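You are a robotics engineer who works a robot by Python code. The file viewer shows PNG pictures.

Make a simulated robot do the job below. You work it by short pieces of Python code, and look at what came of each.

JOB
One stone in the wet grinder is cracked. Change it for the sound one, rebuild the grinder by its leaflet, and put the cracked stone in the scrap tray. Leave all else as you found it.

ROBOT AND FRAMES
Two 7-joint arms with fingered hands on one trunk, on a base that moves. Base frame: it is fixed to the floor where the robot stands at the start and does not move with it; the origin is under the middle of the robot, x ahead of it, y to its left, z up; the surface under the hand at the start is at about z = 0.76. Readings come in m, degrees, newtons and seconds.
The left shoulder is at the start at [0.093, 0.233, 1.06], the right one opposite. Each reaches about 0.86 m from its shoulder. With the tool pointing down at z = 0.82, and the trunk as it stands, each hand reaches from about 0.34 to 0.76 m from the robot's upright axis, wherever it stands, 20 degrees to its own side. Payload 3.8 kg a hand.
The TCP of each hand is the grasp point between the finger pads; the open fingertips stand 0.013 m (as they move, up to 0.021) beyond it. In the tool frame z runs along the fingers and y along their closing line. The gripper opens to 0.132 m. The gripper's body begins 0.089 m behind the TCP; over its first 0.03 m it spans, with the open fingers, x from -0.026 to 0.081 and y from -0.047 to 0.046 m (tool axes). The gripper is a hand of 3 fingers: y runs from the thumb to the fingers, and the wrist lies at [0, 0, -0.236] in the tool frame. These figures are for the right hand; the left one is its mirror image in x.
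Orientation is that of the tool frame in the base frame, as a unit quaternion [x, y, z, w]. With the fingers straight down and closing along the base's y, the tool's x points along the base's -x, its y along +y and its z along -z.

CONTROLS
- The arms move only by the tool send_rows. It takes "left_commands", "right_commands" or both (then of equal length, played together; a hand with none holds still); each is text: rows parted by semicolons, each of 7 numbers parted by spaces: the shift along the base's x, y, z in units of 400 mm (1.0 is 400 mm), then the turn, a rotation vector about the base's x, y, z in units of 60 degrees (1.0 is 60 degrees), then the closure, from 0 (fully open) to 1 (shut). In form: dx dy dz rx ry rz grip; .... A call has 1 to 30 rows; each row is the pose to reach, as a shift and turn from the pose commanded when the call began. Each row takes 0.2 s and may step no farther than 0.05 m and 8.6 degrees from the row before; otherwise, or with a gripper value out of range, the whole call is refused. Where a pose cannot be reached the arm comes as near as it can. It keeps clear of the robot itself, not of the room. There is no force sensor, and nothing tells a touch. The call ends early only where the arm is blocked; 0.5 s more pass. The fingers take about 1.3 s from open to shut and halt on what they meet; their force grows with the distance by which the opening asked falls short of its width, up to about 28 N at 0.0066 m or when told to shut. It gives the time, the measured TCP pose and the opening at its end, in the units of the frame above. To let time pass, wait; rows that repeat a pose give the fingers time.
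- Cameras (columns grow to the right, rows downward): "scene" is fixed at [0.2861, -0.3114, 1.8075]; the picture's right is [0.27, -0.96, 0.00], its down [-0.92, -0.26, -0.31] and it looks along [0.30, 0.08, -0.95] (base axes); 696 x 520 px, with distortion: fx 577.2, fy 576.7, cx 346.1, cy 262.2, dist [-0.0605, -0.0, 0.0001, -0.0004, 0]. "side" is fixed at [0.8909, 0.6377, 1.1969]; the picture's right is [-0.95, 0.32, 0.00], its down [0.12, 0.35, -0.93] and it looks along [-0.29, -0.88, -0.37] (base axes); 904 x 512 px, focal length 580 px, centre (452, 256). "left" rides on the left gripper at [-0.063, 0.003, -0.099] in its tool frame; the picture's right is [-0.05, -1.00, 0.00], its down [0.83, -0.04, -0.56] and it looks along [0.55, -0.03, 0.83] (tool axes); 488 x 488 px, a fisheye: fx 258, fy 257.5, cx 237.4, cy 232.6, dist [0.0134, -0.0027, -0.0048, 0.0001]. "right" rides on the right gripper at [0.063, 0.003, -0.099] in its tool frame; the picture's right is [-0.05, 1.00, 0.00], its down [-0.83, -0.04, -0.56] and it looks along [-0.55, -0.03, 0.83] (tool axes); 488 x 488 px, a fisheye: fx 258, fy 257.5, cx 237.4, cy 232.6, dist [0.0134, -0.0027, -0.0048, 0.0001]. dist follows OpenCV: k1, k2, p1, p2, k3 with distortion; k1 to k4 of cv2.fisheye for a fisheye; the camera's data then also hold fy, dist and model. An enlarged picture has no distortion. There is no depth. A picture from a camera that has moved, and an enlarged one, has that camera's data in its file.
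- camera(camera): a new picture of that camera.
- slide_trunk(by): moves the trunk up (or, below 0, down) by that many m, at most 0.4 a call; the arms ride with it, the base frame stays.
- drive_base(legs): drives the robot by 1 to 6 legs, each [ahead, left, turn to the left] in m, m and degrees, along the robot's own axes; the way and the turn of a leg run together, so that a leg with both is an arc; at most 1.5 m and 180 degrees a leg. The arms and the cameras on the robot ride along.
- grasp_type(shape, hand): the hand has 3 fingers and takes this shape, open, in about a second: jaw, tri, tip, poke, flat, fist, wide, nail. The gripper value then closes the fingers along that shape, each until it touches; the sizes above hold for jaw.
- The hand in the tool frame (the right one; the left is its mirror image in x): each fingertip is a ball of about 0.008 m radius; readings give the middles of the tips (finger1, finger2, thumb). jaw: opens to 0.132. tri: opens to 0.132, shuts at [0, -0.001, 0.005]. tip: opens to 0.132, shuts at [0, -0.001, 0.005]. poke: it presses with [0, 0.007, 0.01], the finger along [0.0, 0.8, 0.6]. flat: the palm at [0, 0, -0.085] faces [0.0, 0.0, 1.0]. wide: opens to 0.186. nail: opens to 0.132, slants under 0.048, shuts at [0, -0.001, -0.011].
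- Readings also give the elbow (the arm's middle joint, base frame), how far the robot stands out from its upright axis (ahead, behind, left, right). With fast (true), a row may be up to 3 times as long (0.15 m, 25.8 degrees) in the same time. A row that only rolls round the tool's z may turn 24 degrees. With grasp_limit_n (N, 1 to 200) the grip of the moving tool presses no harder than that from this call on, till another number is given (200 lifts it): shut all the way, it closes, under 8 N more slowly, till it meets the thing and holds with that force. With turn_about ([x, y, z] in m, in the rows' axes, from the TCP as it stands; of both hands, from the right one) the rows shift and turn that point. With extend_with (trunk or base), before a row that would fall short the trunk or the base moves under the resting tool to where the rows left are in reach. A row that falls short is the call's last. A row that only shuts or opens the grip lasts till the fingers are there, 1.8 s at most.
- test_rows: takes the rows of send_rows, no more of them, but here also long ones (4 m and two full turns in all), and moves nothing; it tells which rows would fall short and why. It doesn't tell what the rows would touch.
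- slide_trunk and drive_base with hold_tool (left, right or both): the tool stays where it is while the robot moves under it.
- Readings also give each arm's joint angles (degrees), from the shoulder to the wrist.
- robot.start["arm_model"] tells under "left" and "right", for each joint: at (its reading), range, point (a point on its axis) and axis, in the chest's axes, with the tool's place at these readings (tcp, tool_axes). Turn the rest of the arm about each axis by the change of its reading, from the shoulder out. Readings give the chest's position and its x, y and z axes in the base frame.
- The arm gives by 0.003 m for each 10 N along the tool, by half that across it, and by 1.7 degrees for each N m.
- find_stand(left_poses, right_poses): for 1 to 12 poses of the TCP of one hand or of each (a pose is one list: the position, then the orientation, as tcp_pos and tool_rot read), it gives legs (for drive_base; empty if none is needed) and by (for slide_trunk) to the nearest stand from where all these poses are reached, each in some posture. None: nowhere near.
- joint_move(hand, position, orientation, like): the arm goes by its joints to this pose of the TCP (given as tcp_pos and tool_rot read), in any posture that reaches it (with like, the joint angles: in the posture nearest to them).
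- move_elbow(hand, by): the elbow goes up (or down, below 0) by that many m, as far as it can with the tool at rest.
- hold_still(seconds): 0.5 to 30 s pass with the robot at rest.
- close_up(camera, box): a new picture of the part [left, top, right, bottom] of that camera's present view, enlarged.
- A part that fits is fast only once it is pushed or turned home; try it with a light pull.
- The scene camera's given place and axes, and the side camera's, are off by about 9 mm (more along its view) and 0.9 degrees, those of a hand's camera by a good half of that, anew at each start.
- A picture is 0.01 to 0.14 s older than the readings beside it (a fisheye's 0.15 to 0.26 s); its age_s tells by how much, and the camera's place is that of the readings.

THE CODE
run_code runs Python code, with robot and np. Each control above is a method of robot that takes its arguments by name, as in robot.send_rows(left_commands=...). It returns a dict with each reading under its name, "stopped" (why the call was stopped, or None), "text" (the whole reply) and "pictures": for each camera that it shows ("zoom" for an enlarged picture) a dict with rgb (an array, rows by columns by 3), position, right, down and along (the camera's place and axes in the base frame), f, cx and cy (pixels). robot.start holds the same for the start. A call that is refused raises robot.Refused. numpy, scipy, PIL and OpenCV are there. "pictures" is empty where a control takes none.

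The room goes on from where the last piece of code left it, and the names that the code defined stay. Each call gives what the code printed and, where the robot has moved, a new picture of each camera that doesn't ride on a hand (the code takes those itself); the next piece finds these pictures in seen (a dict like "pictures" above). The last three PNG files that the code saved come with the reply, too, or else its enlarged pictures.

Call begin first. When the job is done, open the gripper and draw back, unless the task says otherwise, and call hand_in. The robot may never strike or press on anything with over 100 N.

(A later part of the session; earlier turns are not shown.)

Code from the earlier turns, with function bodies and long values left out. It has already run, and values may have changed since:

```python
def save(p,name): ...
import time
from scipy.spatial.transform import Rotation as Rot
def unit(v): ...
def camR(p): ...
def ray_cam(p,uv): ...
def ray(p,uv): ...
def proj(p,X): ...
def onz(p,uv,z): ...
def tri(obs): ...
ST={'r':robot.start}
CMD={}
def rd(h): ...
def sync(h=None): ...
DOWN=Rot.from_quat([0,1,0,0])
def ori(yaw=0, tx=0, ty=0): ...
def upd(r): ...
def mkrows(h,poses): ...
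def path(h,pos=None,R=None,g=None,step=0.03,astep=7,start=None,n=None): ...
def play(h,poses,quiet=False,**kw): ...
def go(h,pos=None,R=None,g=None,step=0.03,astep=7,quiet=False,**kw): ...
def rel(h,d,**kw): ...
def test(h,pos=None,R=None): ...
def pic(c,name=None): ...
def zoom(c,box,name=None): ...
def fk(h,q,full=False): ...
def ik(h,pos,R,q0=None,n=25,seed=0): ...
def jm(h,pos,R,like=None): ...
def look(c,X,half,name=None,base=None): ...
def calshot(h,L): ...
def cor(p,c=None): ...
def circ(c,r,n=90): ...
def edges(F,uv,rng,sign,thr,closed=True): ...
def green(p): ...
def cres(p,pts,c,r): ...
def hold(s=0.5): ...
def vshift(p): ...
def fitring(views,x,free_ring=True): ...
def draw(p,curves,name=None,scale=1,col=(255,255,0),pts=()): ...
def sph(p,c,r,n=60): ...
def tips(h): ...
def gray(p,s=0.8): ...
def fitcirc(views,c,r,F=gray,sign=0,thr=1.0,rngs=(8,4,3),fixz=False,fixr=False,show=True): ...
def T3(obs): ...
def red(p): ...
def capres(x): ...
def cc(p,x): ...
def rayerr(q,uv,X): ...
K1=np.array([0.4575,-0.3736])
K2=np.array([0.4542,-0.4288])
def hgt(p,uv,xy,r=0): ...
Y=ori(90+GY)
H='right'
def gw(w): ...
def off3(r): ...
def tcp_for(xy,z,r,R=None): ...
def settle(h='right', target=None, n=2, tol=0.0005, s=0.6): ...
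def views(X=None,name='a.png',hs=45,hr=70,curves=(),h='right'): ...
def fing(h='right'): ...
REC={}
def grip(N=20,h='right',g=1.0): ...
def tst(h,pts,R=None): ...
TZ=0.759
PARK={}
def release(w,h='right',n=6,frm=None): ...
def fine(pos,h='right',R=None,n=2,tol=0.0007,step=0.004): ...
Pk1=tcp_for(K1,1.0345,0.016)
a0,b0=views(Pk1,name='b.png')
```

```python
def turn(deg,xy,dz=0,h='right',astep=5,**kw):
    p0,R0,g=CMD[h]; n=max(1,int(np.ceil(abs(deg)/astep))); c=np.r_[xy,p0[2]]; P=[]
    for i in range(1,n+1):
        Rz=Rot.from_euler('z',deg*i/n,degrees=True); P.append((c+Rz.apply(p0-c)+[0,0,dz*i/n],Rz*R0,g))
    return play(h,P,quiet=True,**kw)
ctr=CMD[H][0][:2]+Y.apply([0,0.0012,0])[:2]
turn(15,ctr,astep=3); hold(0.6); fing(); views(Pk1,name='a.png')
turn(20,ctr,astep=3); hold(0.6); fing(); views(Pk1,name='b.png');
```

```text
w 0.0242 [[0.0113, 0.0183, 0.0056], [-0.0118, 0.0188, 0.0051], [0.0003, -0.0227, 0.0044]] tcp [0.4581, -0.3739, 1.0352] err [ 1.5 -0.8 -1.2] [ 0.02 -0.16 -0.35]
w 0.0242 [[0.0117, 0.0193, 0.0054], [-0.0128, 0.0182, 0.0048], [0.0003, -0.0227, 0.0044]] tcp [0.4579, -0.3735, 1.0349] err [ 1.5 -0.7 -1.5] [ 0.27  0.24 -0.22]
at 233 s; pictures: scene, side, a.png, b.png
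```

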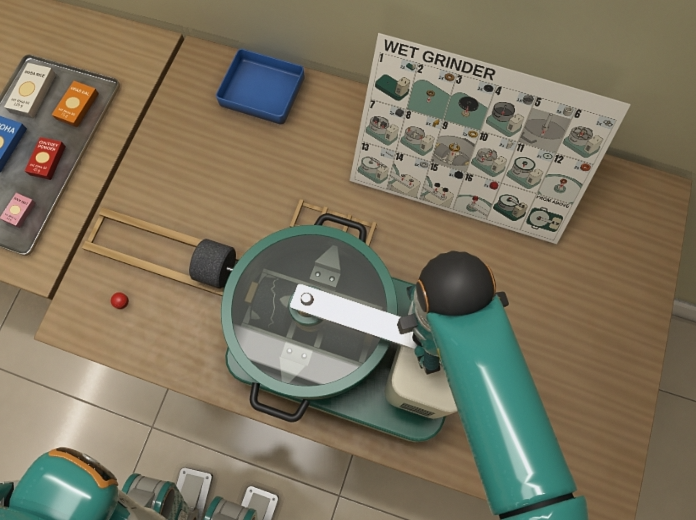

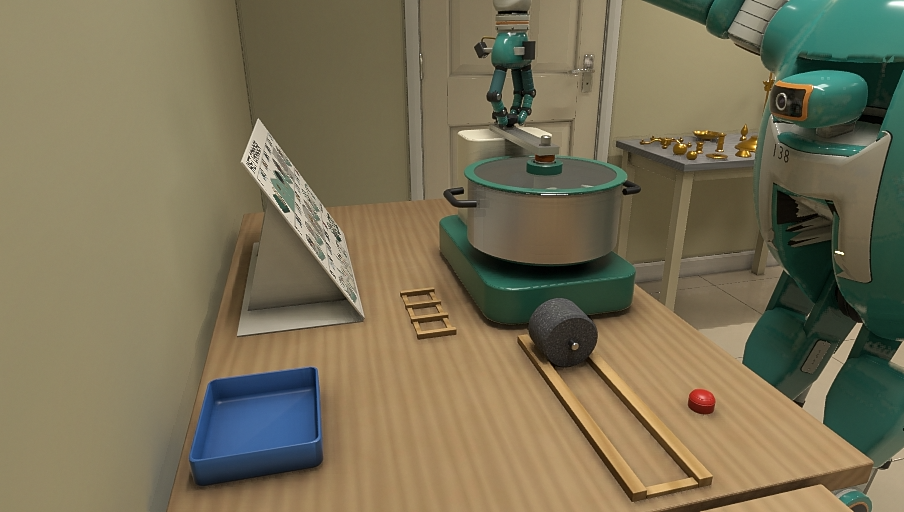

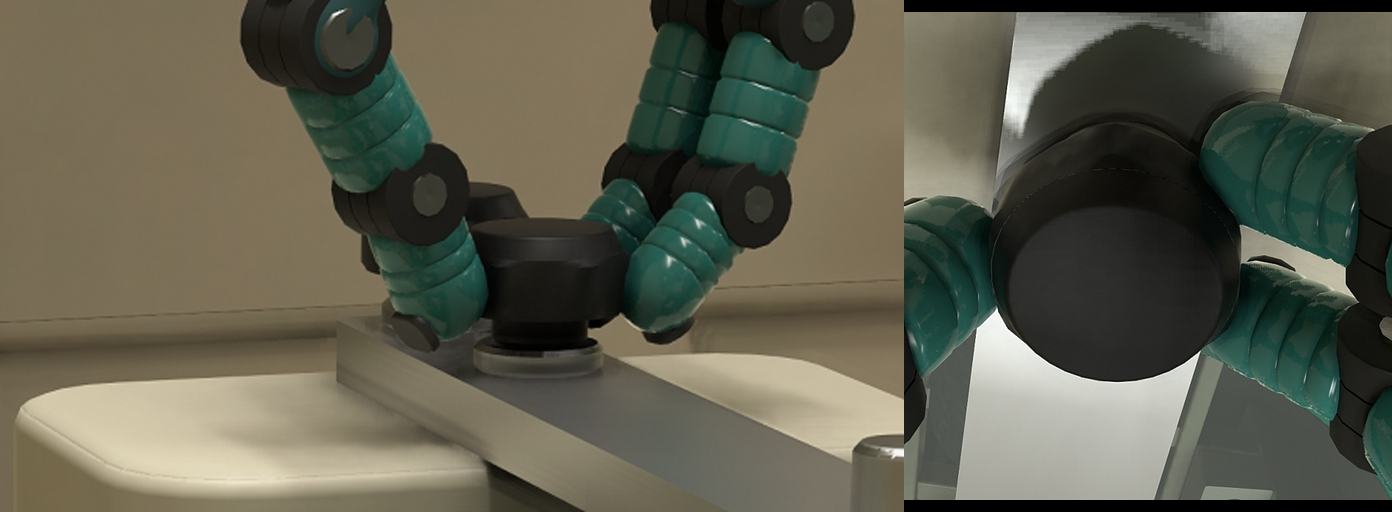

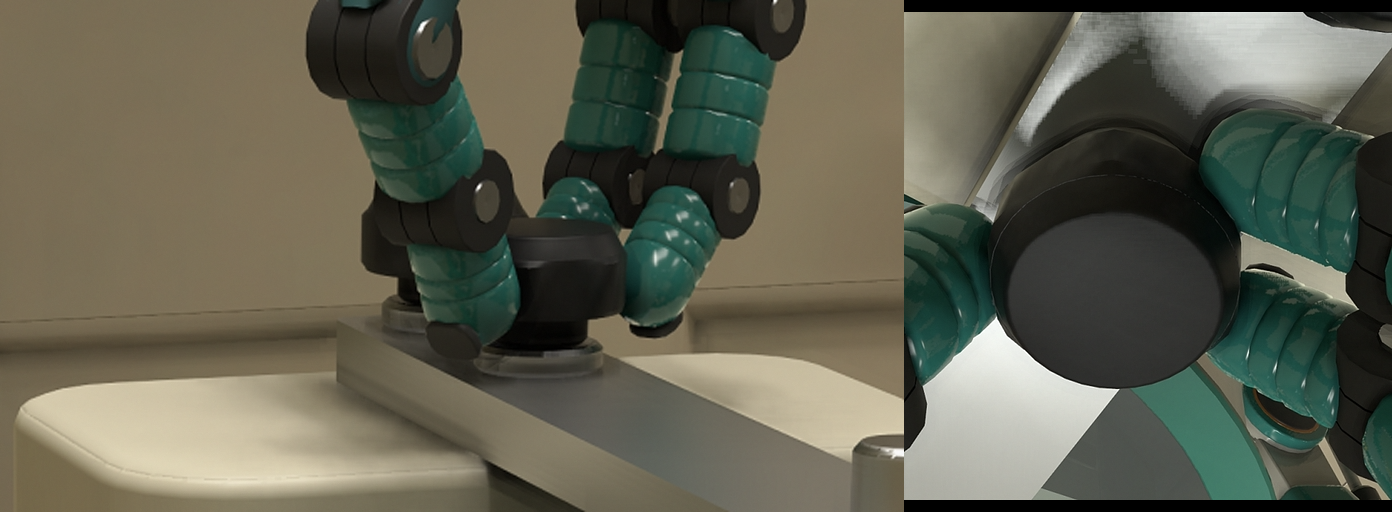

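```python
def ktop(xy,zguess=1.04):
    # height of the knob's top outline in a fixed side view
    p=zoom('side',[470,85,570,142]); q=cor(p); u,v=proj(q,[*xy,zguess]); G=gray(p,0.6)
    col=G[:,int(u)-3:int(u)+12].mean(1); lo=int(v)-60; seg=col[max(lo,0):int(v)+10]; g=-np.gradient(seg); j=g.argmax()
    w=np.maximum(g[max(j-2,0):j+3],0); vv=max(lo,0)+(np.arange(max(j-2,0),j+3)[:len(w)]*w).sum()/w.sum()
    return hgt(p,(u,vv),xy,-0.0125)[0],p
def cyaw(h='right'): return (CMD[h][1]*DOWN.inv()).as_euler('zyx',degrees=True)[0]
turn(10,ctr,astep=5); hold(0.5)
release(0.046,n=3); 
z1,p1=ktop(K1+[-0.004,0]); 
rel(H,[0,0,-0.003],quiet=True); turn(-90,ctr,astep=8); hold(0.5); grip(15); rel(H,[0,0,0.002],quiet=True)
turn(90,ctr,astep=6); hold(0.6); fing(); release(0.046,n=3)
z2,p2=ktop(K1+[-0.004,0]); print(z1,z2,cyaw())
save(np.vstack([p1['rgb'],p2['rgb']]),'a.png')
```

```text
w 0.0276 [[0.0113, 0.0178, 0.0048], [-0.0118, 0.0194, 0.0048], [0.0004, -0.0234, 0.0031]] tcp [0.4574, -0.3739, 1.0344] err [1.2 0.4 1. ] [-0.04  0.11  0.03]
w 0.0264 [[0.0113, 0.0178, 0.0048], [-0.0117, 0.0179, 0.0054], [0.0004, -0.0234, 0.0031]] tcp [0.4575, -0.3749, 1.0356] err [ 1.2 -2.3  0.2] [-0.16  0.2  -0.07]
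1.038958015124647 1.0392002084303273 131.54999999999998
at 249 s; pictures: scene, side, a.png
```

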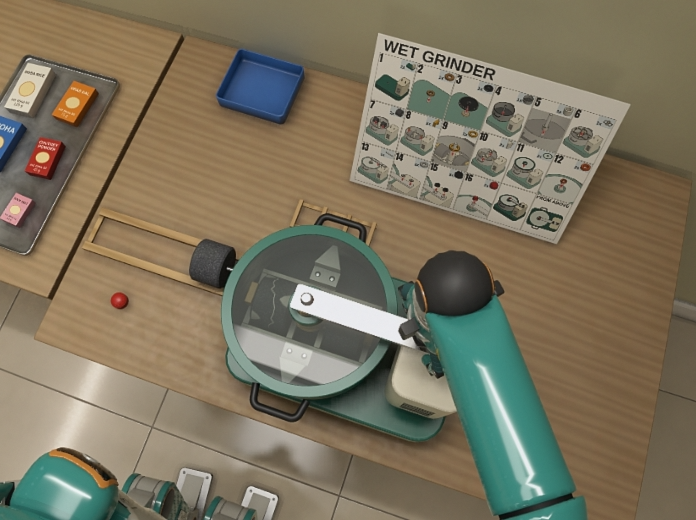

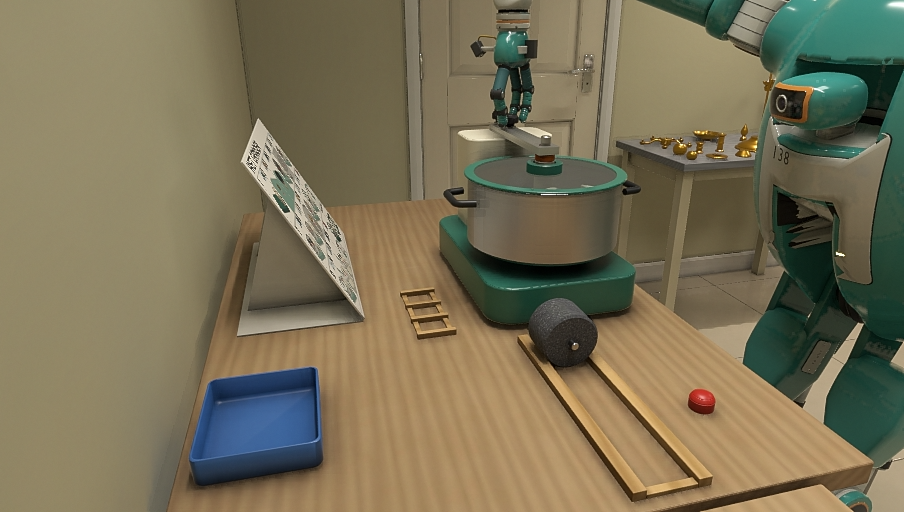

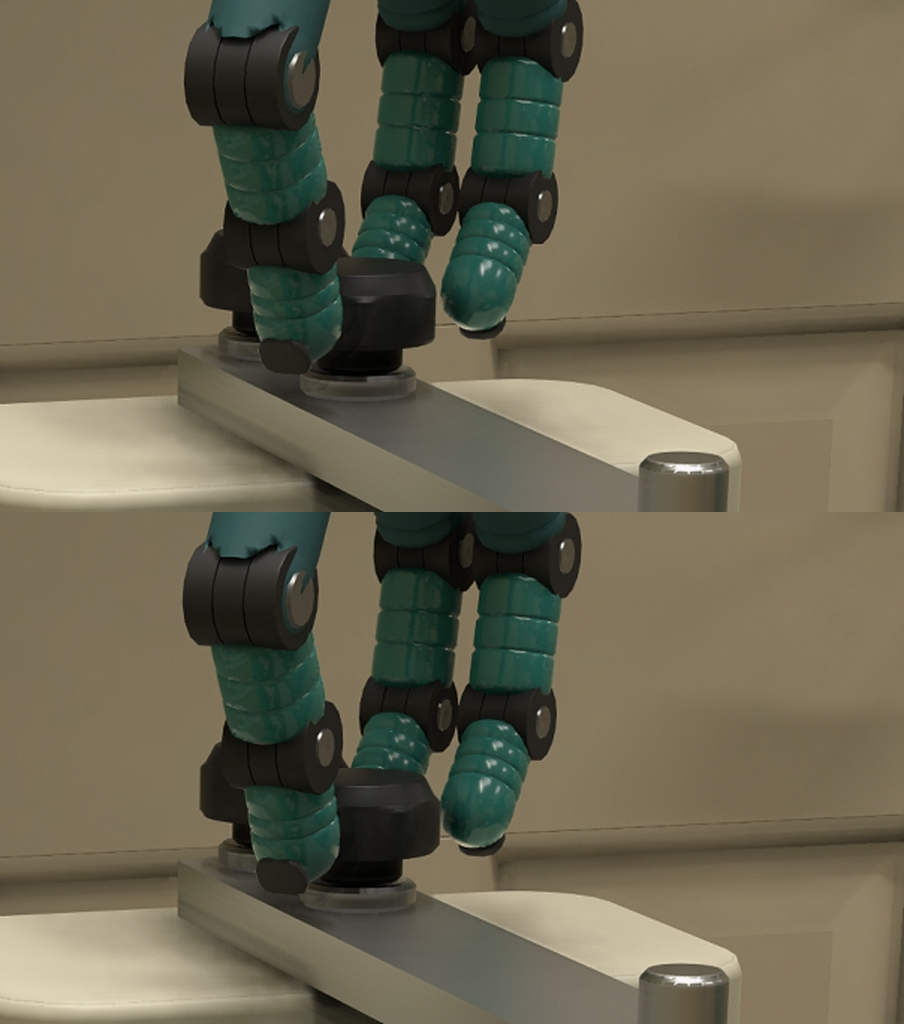

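```python
turn(-45,ctr,astep=8); print(fine(Pk1+[0,0,0.0005],R=Y)*1000)
z3,p3=ktop(K1); print(z3)
grip(15); views(Pk1,name='a.png')
rel(H,[0,0,0.004],step=0.001); hold(0.6); fing(); views(Pk1,name='b.png');
print(ktop(K1)[0])
```

```text
[-1.0057 -0.7333  0.2   ]
1.039582696964286
w 0.0252 [[0.0115, 0.018, 0.0048], [-0.0127, 0.0204, 0.0055], [-0.0003, -0.0216, 0.0036]] tcp [0.4581, -0.3742, 1.035] err [ 0.8 -0.2  1.8] [ 0.07 -0.25 -0.04]
right t=257.4 pos [ 0.4593 -0.3743  1.0365] err mm [ 2.  -0.3 -0.7] deg [ 0.1 -0.1 -0. ] w 0.0246
w 0.0242 [[0.0115, 0.018, 0.0048], [-0.0115, 0.0195, 0.0063], [-0.0003, -0.0216, 0.0036]] tcp [0.4594, -0.3744, 1.0365] err [ 2.1 -0.4 -0.7] [ 0.08 -0.08 -0.04]
1.0395922772756396
at 258 s; pictures: scene, side, a.png, b.png
```

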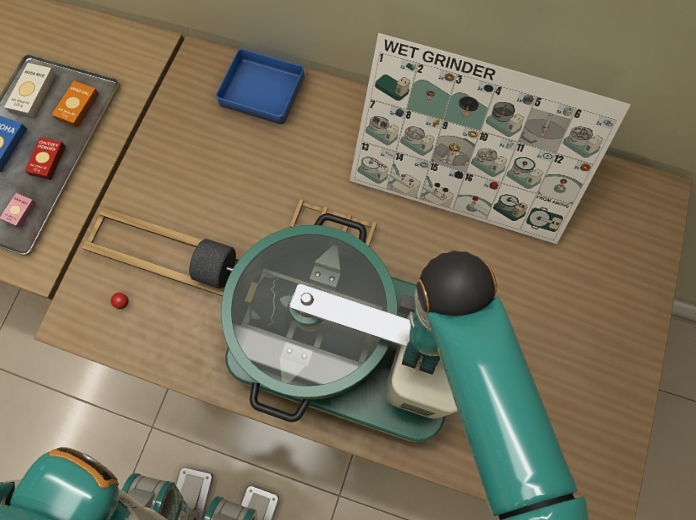

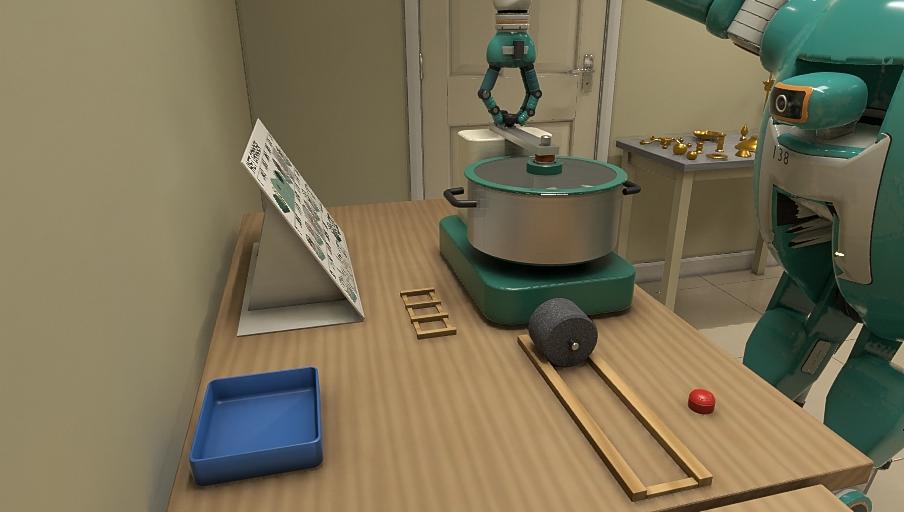

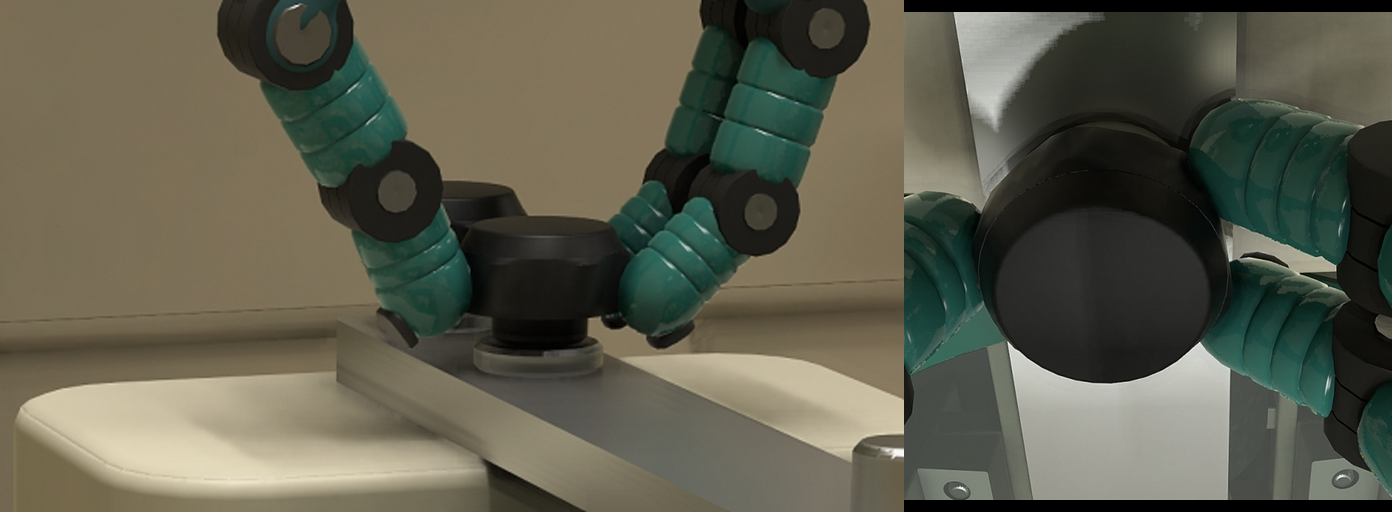

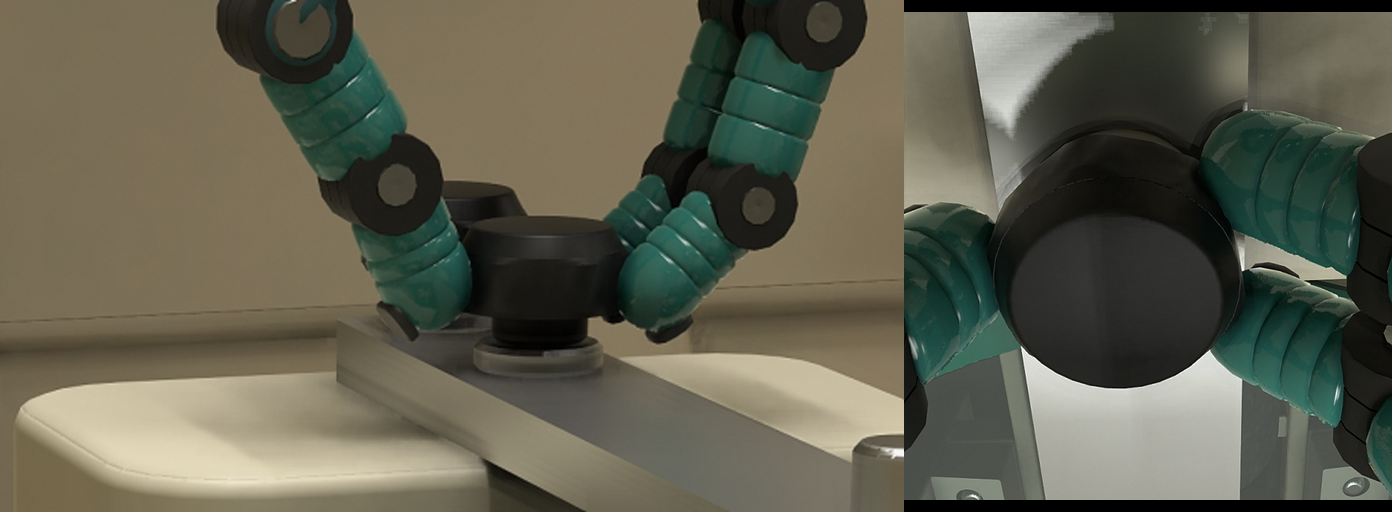

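```python
TURNS={'k1':135}
def stroke(name,xy,sgn=1,bias=0.002,N=15,half=45):
    # starts and ends gripping at the middle yaw, with the bias applied
    c=CMD[H][0][:2]+CMD[H][1].apply([0,0.0012,0])[:2]
    turn(sgn*half,c,dz=sgn*0.0015*half/360,astep=8)
    rel(H,[0,0,-bias],quiet=True); release(0.045,n=2)
    turn(-sgn*2*half,c,astep=8.5); go(H,g=1.0,quiet=True,grasp_limit_n=N); hold(0.5)
    rel(H,[0,0,bias],quiet=True,step=0.001)
    turn(sgn*half,c,dz=sgn*0.0015*half/360,astep=8); hold(0.6)
    TURNS[name]+=sgn*2*half
    z,p=ktop(xy); e=(rd(H)[0]-CMD[H][0])*1000
    print(name,TURNS[name],'top %.4f'%z,'tcp',rd(H)[0],'err',e.round(1),'w',ST['r']['right_gripper_width'],np.degrees((rd(H)[1]*CMD[H][1].inv()).as_rotvec()).round(1))
    return z,p
zp=1.0396; ims=[]
for i in range(4):
    z,p=stroke('k1',K1,bias=0.003); ims.append(p['rgb'][150:430,200:560])
    if z-zp>0.0009: break
    zp=z
save(np.hstack(ims),'a.png')
```

```text
k1 225 top 1.0399 tcp [ 0.4585 -0.3742  1.0359] err [ 1.2 -0.2 -1.7] w 0.0231 [-0.1  0.2 -0.2]
k1 315 top 1.0402 tcp [ 0.4597 -0.3739  1.0365] err [ 2.4  0.1 -1.5] w 0.0237 [ 0.2 -0.2 -0. ]
k1 405 top 1.0405 tcp [ 0.4595 -0.373   1.0385] err [2.2 1.  0.1] w 0.0247 [ 0.   0.2 -0.3]
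k1 495 top 1.0408 tcp [ 0.4596 -0.3742  1.0386] err [ 2.3 -0.2 -0.1] w 0.0253 [0.2 0.2 0. ]
at 305 s; pictures: scene, side, a.png
```

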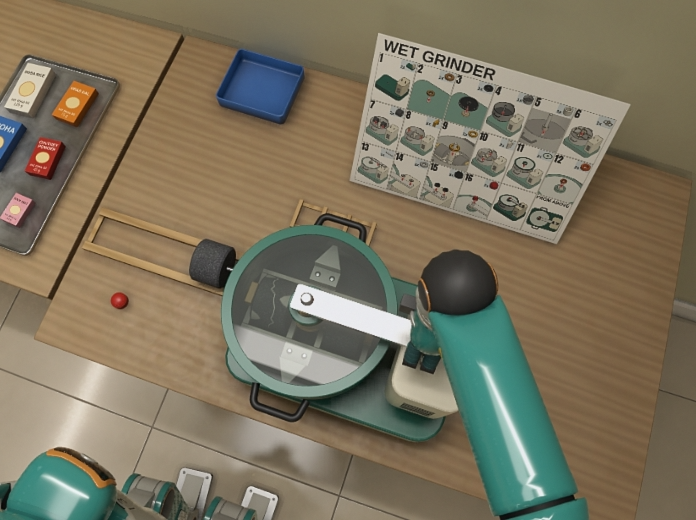

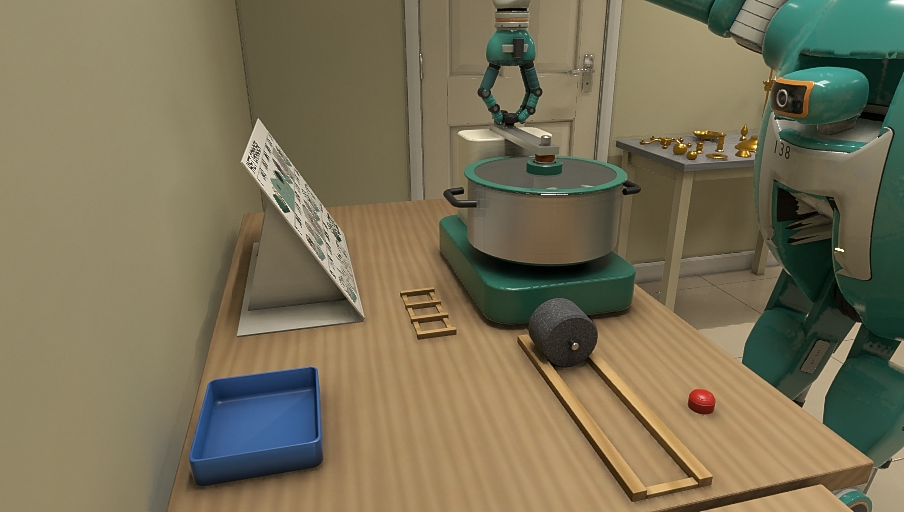

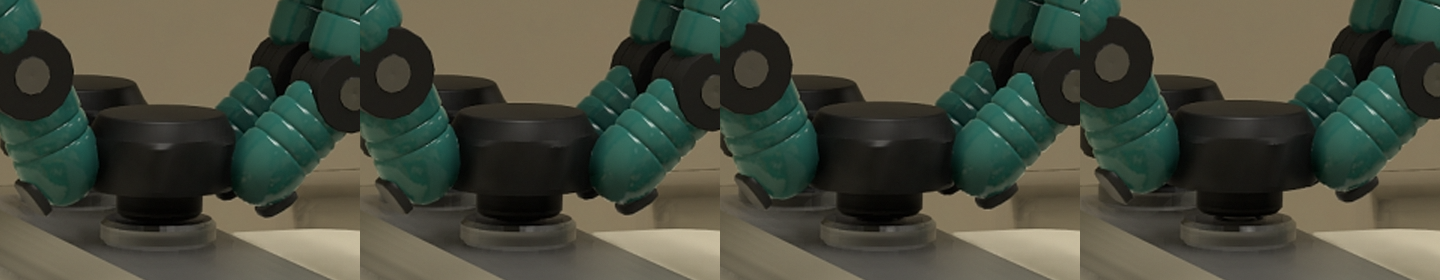

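```python
ims=[]
for i in range(8):
    z,p=stroke('k1',K1,bias=0.003); ims.append(p['rgb'][130:430,200:560])
    if abs(z-zp-0.0003)>0.0005 or z-zp<0.0001: break
    zp=z
save(np.hstack(ims[-4:]),'a.png')
```

```text
k1 585 top 1.0411 tcp [ 0.4605 -0.3752  1.0395] err [ 3.2 -1.2  0.4] w 0.0247 [ 0.2 -0.  -0.1]
k1 675 top 1.0414 tcp [ 0.4594 -0.3751  1.0388] err [ 2.1 -1.1 -0.7] w 0.024 [-0.1  0.1  0.1]
k1 765 top 1.0418 tcp [ 0.4587 -0.3751  1.0401] err [ 1.4 -1.1  0.2] w 0.0228 [0.1 0.2 0. ]
k1 855 top 1.0421 tcp [ 0.4592 -0.3753  1.0395] err [ 1.9 -1.3 -0.7] w 0.0242 [0.3 0.2 0. ]
k1 945 top 1.0424 tcp [ 0.459  -0.3751  1.041 ] err [ 1.7 -1.1  0.4] w 0.0232 [ 0.1  0.2 -0. ]
k1 1035 top 1.0427 tcp [ 0.459  -0.3755  1.0404] err [ 1.7 -1.5 -0.6] w 0.0246 [ 0.1 -0.2 -0.3]
k1 1125 top 1.0430 tcp [ 0.46   -0.3743  1.0419] err [ 2.7 -0.3  0.5] w 0.0222 [-0.1  0.2 -0. ]
k1 1215 top 1.0433 tcp [ 0.4606 -0.3742  1.0426] err [ 3.3 -0.2  0.9] w 0.0229 [ 0.1 -0.2  0.1]
at 395 s; pictures: scene, side, a.png
```

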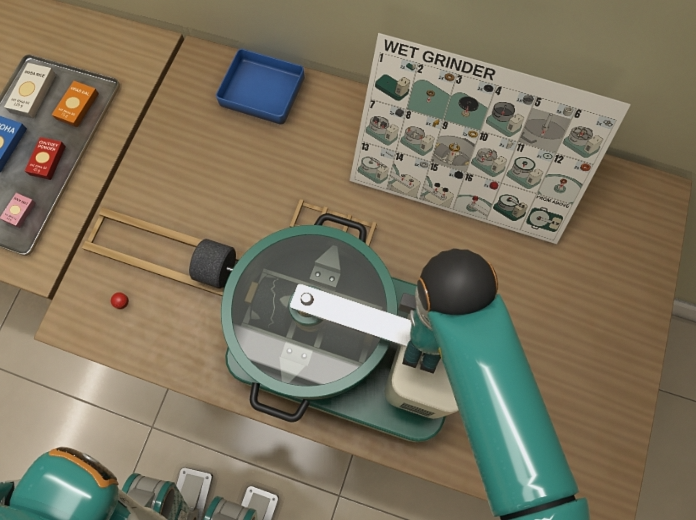

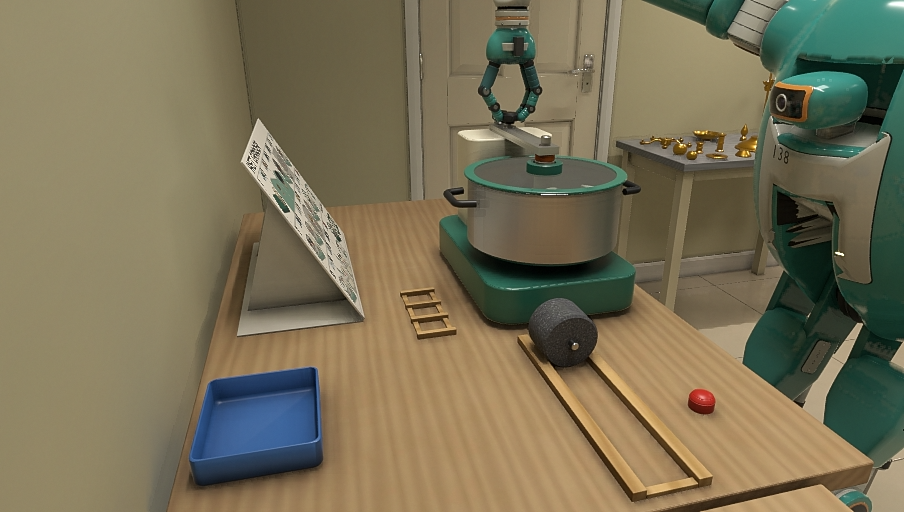

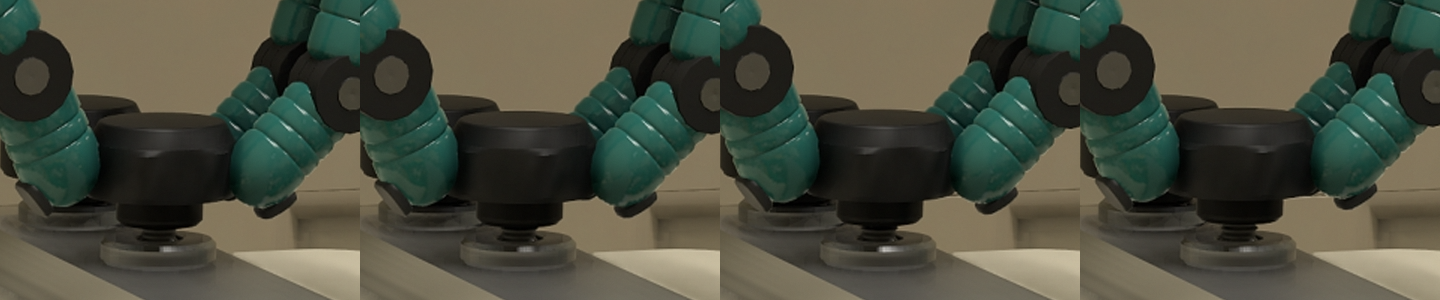

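```python
PITCH=0.00125
def stroke(name,xy,sgn=1,bias=0.002,N=15,half=45):
    c=CMD[H][0][:2]+CMD[H][1].apply([0,0.0012,0])[:2]
    turn(sgn*half,c,dz=sgn*PITCH*half/360,astep=8)
    rel(H,[0,0,-bias],quiet=True); release(0.045,n=2)
    turn(-sgn*2*half,c,astep=8.5); go(H,g=1.0,quiet=True,grasp_limit_n=N); hold(0.5)
    rel(H,[0,0,bias],quiet=True,step=0.001)
    turn(sgn*half,c,dz=sgn*PITCH*half/360,astep=8); hold(0.6)
    TURNS[name]+=sgn*2*half
    z,p=ktop(xy,1.046); e=(rd(H)[0]-CMD[H][0])*1000
    print(name,TURNS[name],'top %.4f'%z,'tcp',rd(H)[0],'err',e.round(1),'w',ST['r']['right_gripper_width'],np.degrees((rd(H)[1]*CMD[H][1].inv()).as_rotvec()).round(1))
    return z,p
rel(H,[0,0,-0.0007],quiet=True)
ims=[]; t0=time.time()
for i in range(12):
    z,p=stroke('k1',K1,bias=0.003); ims.append(p['rgb'][130:430,200:560])
    if abs(z-zp-0.0003)>0.0004 or z-zp<0.0001: break
    zp=z
save(np.hstack(ims[-4:]),'a.png'); print(time.time()-t0)
```

```text
k1 1305 top 1.0436 tcp [ 0.4588 -0.3748  1.0415] err [ 1.5 -0.8  0.1] w 0.0255 [-0.1  0.1 -0.1]
k1 1395 top 1.0439 tcp [ 0.46   -0.3746  1.0414] err [ 2.7 -0.6 -0.3] w 0.0248 [ 0.   0.  -0.3]
k1 1485 top 1.0477 tcp [ 0.4587 -0.374   1.0449] err [1.4 0.  2.9] w 0.0245 [ 0.   0.2 -0.2]
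90.27633833885193
at 430 s; pictures: scene, side, a.png
```

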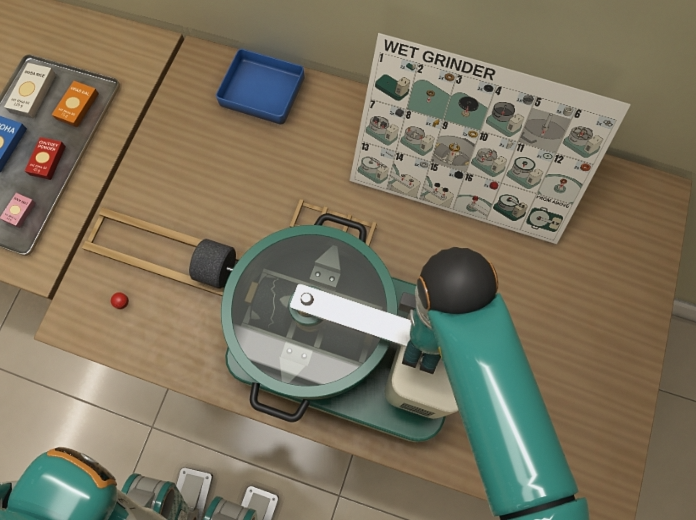

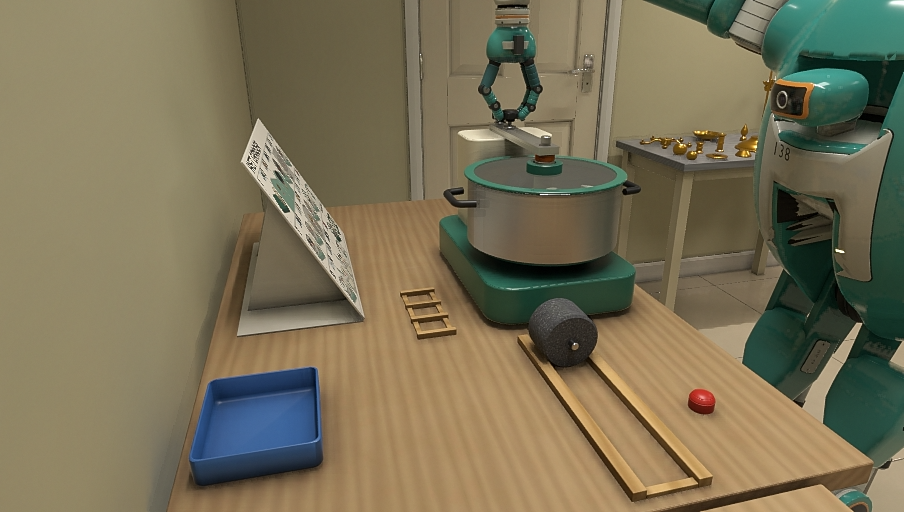

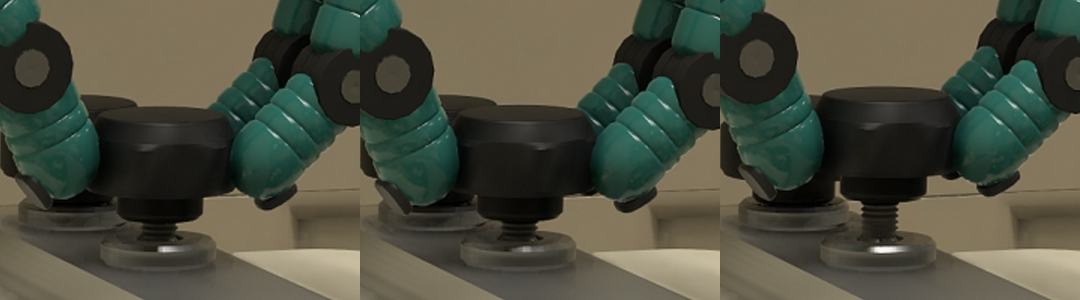

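```python
a0,b0=views(Pk1+[0,0,0.005],name='a.png'); REC['k1free']=dict(tcp=rd(H),cmd=CMD[H][0].copy(),side=a0,hand=b0)
rel(H,[0,0,0.022],step=0.002); hold(0.6); fing(); a0,b0=views(Pk1+[0,0,0.012],name='b.png'); REC['k1up']=dict(tcp=rd(H),cmd=CMD[H][0].copy(),side=a0,hand=b0)
```

```text
right t=432.9 pos [ 0.4594 -0.3735  1.0666] err mm [2.1 0.5 2.6] deg [ 0.   0.2 -0.2] w 0.0245
w 0.0245 [[0.0123, 0.0209, 0.005], [-0.0116, 0.0204, 0.0054], [0.0008, -0.0204, 0.0042]] tcp [0.4593, -0.3735, 1.0665] err [2.  0.5 2.5] [ 0.    0.16 -0.2 ]
at 434 s; pictures: scene, side, a.png, b.png
```

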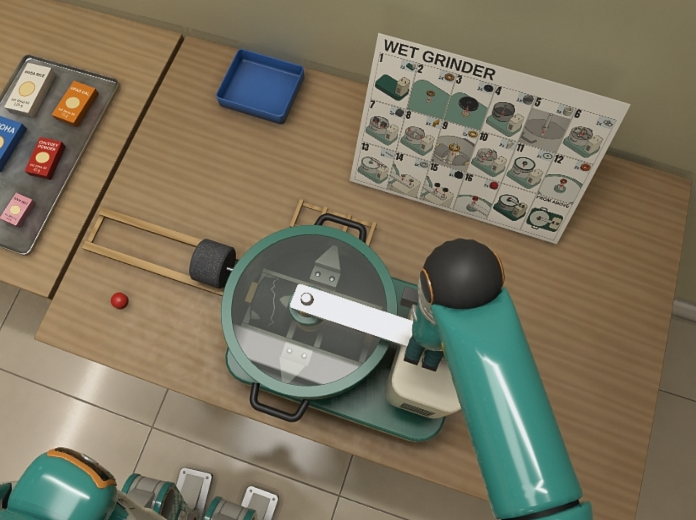

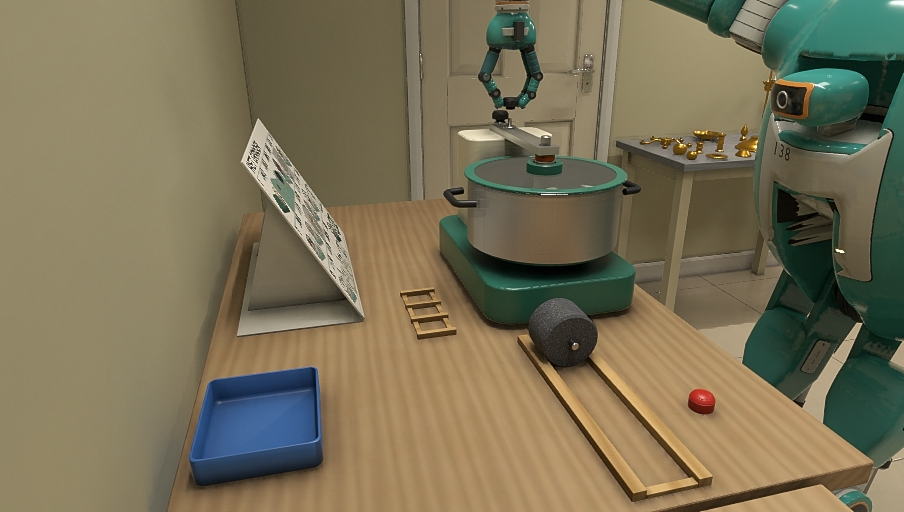

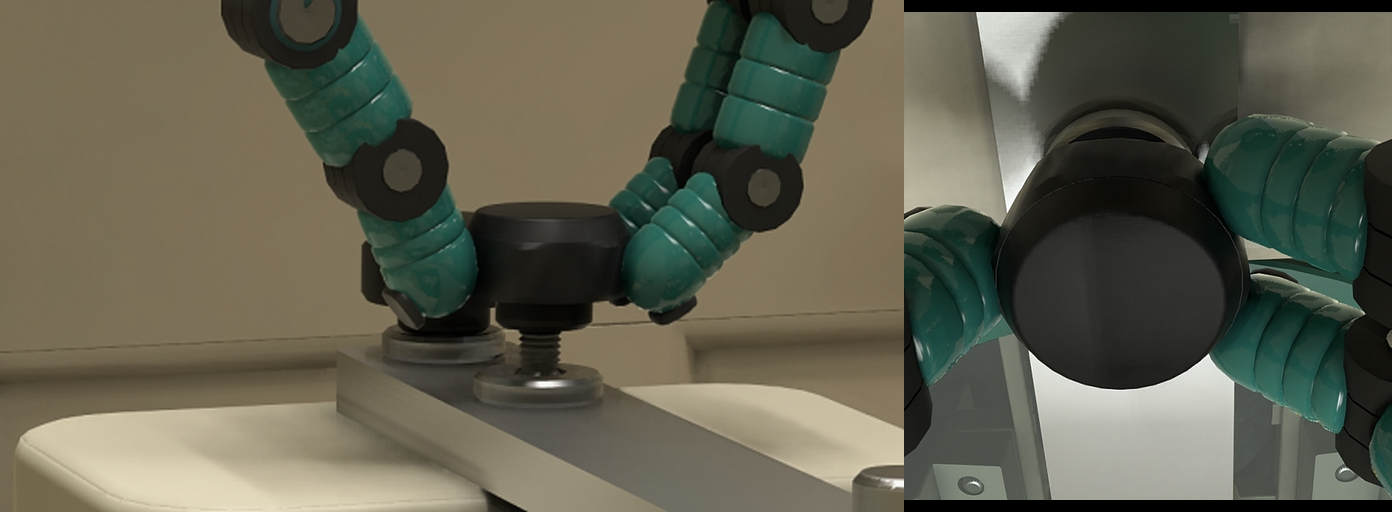

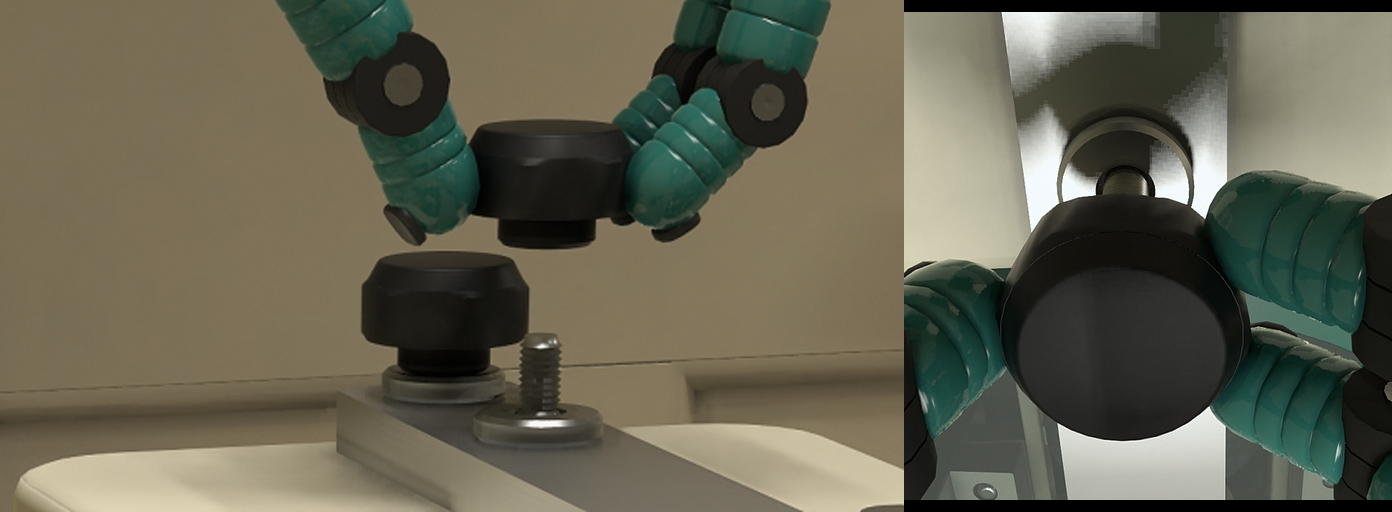

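```python
def to_left(xy,z,zt=1.09):
    p=CMD[H][0]; go(H,[p[0],p[1],max(zt,p[2])],quiet=True); go(H,[0.44,0.03,zt],quiet=True); go(H,[xy[0],xy[1],0.95],quiet=True); go(H,[xy[0],xy[1],z+0.02],quiet=True)
def from_left(xy,z=1.09):
    p=CMD[H][0]; go(H,[p[0],p[1],p[2]+0.04],step=0.01,quiet=True); go(H,[p[0],min(p[1],0.1),0.97],quiet=True); go(H,[0.44,0.02,z],quiet=True); go(H,[xy[0],xy[1],z],quiet=True)
to_left([0.43,0.115],0.779); print(fine([0.43,0.115,0.7805],step=0.004)*1000); fing()
views(hs=70,name='a.png',curves=[circ([0.4288,0.115,0.76],0.009,100)]);
```

```text
[ 1.6  0.8 -1.1]
w 0.0245 [[0.0116, 0.0201, 0.0039], [-0.0116, 0.0204, 0.0054], [0.0008, -0.0204, 0.0042]] tcp [0.4316, 0.1158, 0.7794] err [3.2 0.6 0.5] [ 0.    0.16 -0.2 ]
at 445 s; pictures: scene, side, a.png
```

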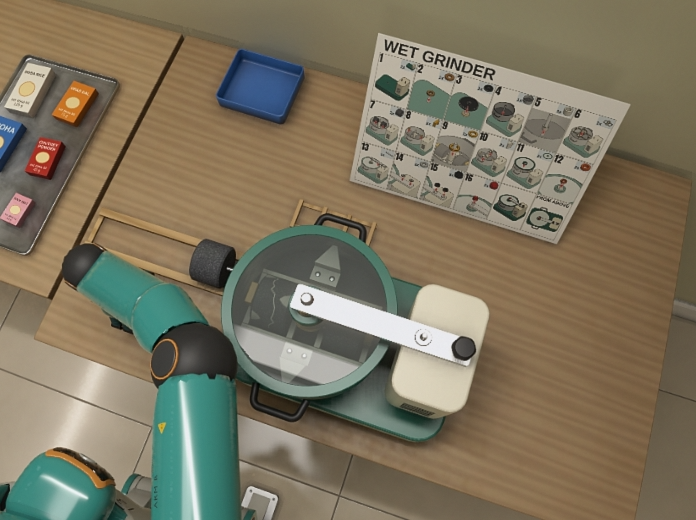

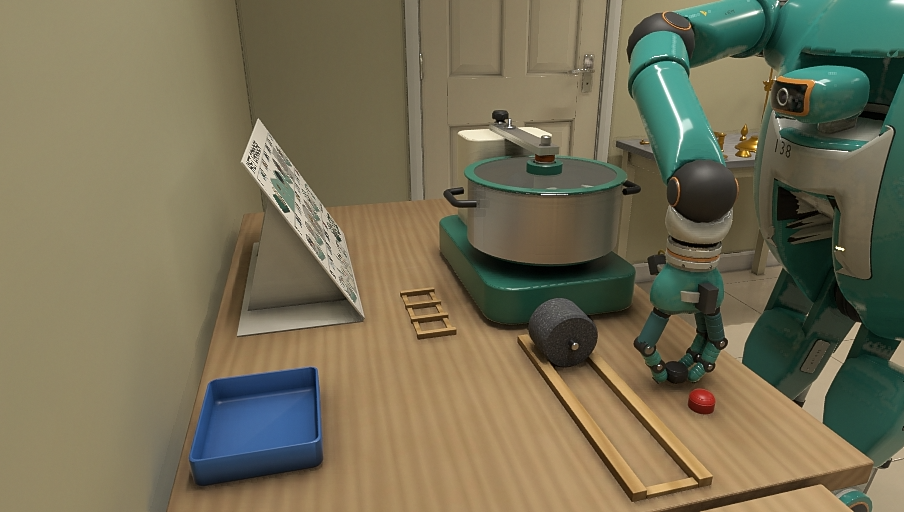

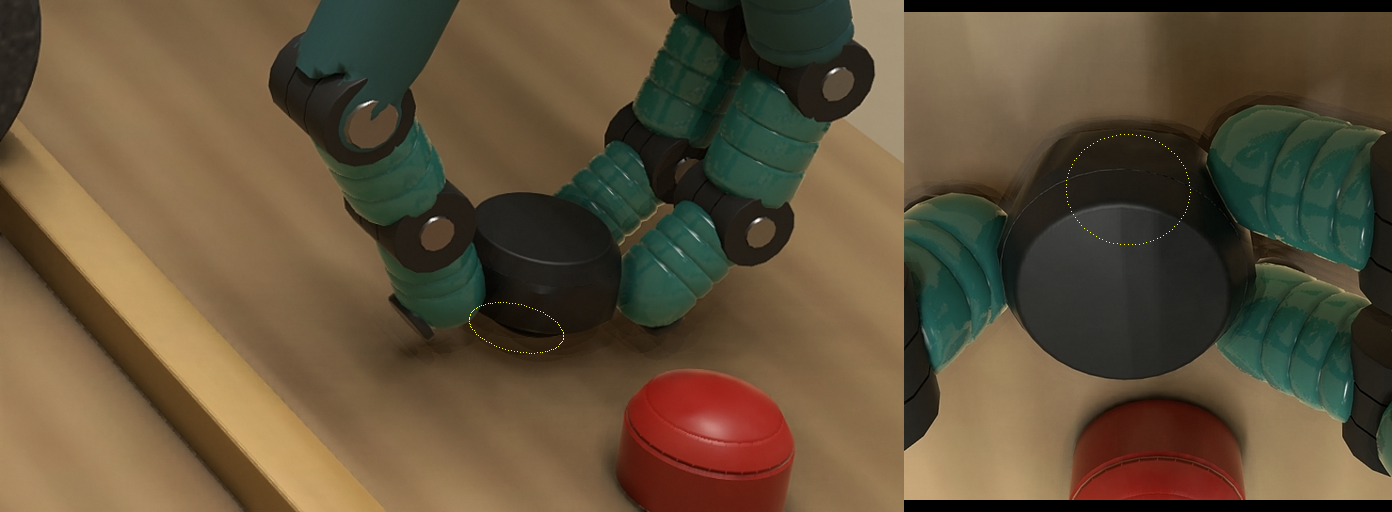

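```python
rel(H,[0,0,-0.0025],step=0.001); hold(0.6); fing(); PARK['k1']=dict(tcp=rd(H)[0],cmd=CMD[H][0].copy())
views([0.43,0.115,0.779],hs=70,name='a.png',curves=[circ([0.4288,0.115,0.76],0.009,100)]);
release(0.05); views([0.43,0.115,0.779],hs=70,name='b.png',curves=[circ([0.4288,0.115,0.76],0.009,100)]);
Pk2=tcp_for(K2,1.0345,0.016)
from_left(Pk2[:2]); print(fine(Pk2,step=0.01)*1000); grip(15); views(Pk2,name='c.png'); print(ktop(K2)[0])
```

```text
right t=446.1 pos [0.4306 0.1167 0.7784] err mm [2.2 1.5 2. ] deg [ 0.   0.2 -0.2] w 0.0245
w 0.0245 [[0.0116, 0.0201, 0.0039], [-0.0116, 0.0204, 0.0054], [0.0008, -0.0204, 0.0042]] tcp [0.4305, 0.1167, 0.7782] err [2.1 1.5 1.8] [ 0.    0.16 -0.2 ]
[-0.5057  0.0667  1.2   ]
w 0.0238 [[0.0118, 0.0192, 0.0055], [-0.0129, 0.0194, 0.0048], [0.0007, -0.0214, 0.0037]] tcp [0.4552, -0.4288, 1.0353] err [ 1.4 -0.7  2.6] [ 0.    0.16 -0.2 ]
1.0391713772599445
at 465 s; pictures: scene, side, a.png, b.png, c.png
```

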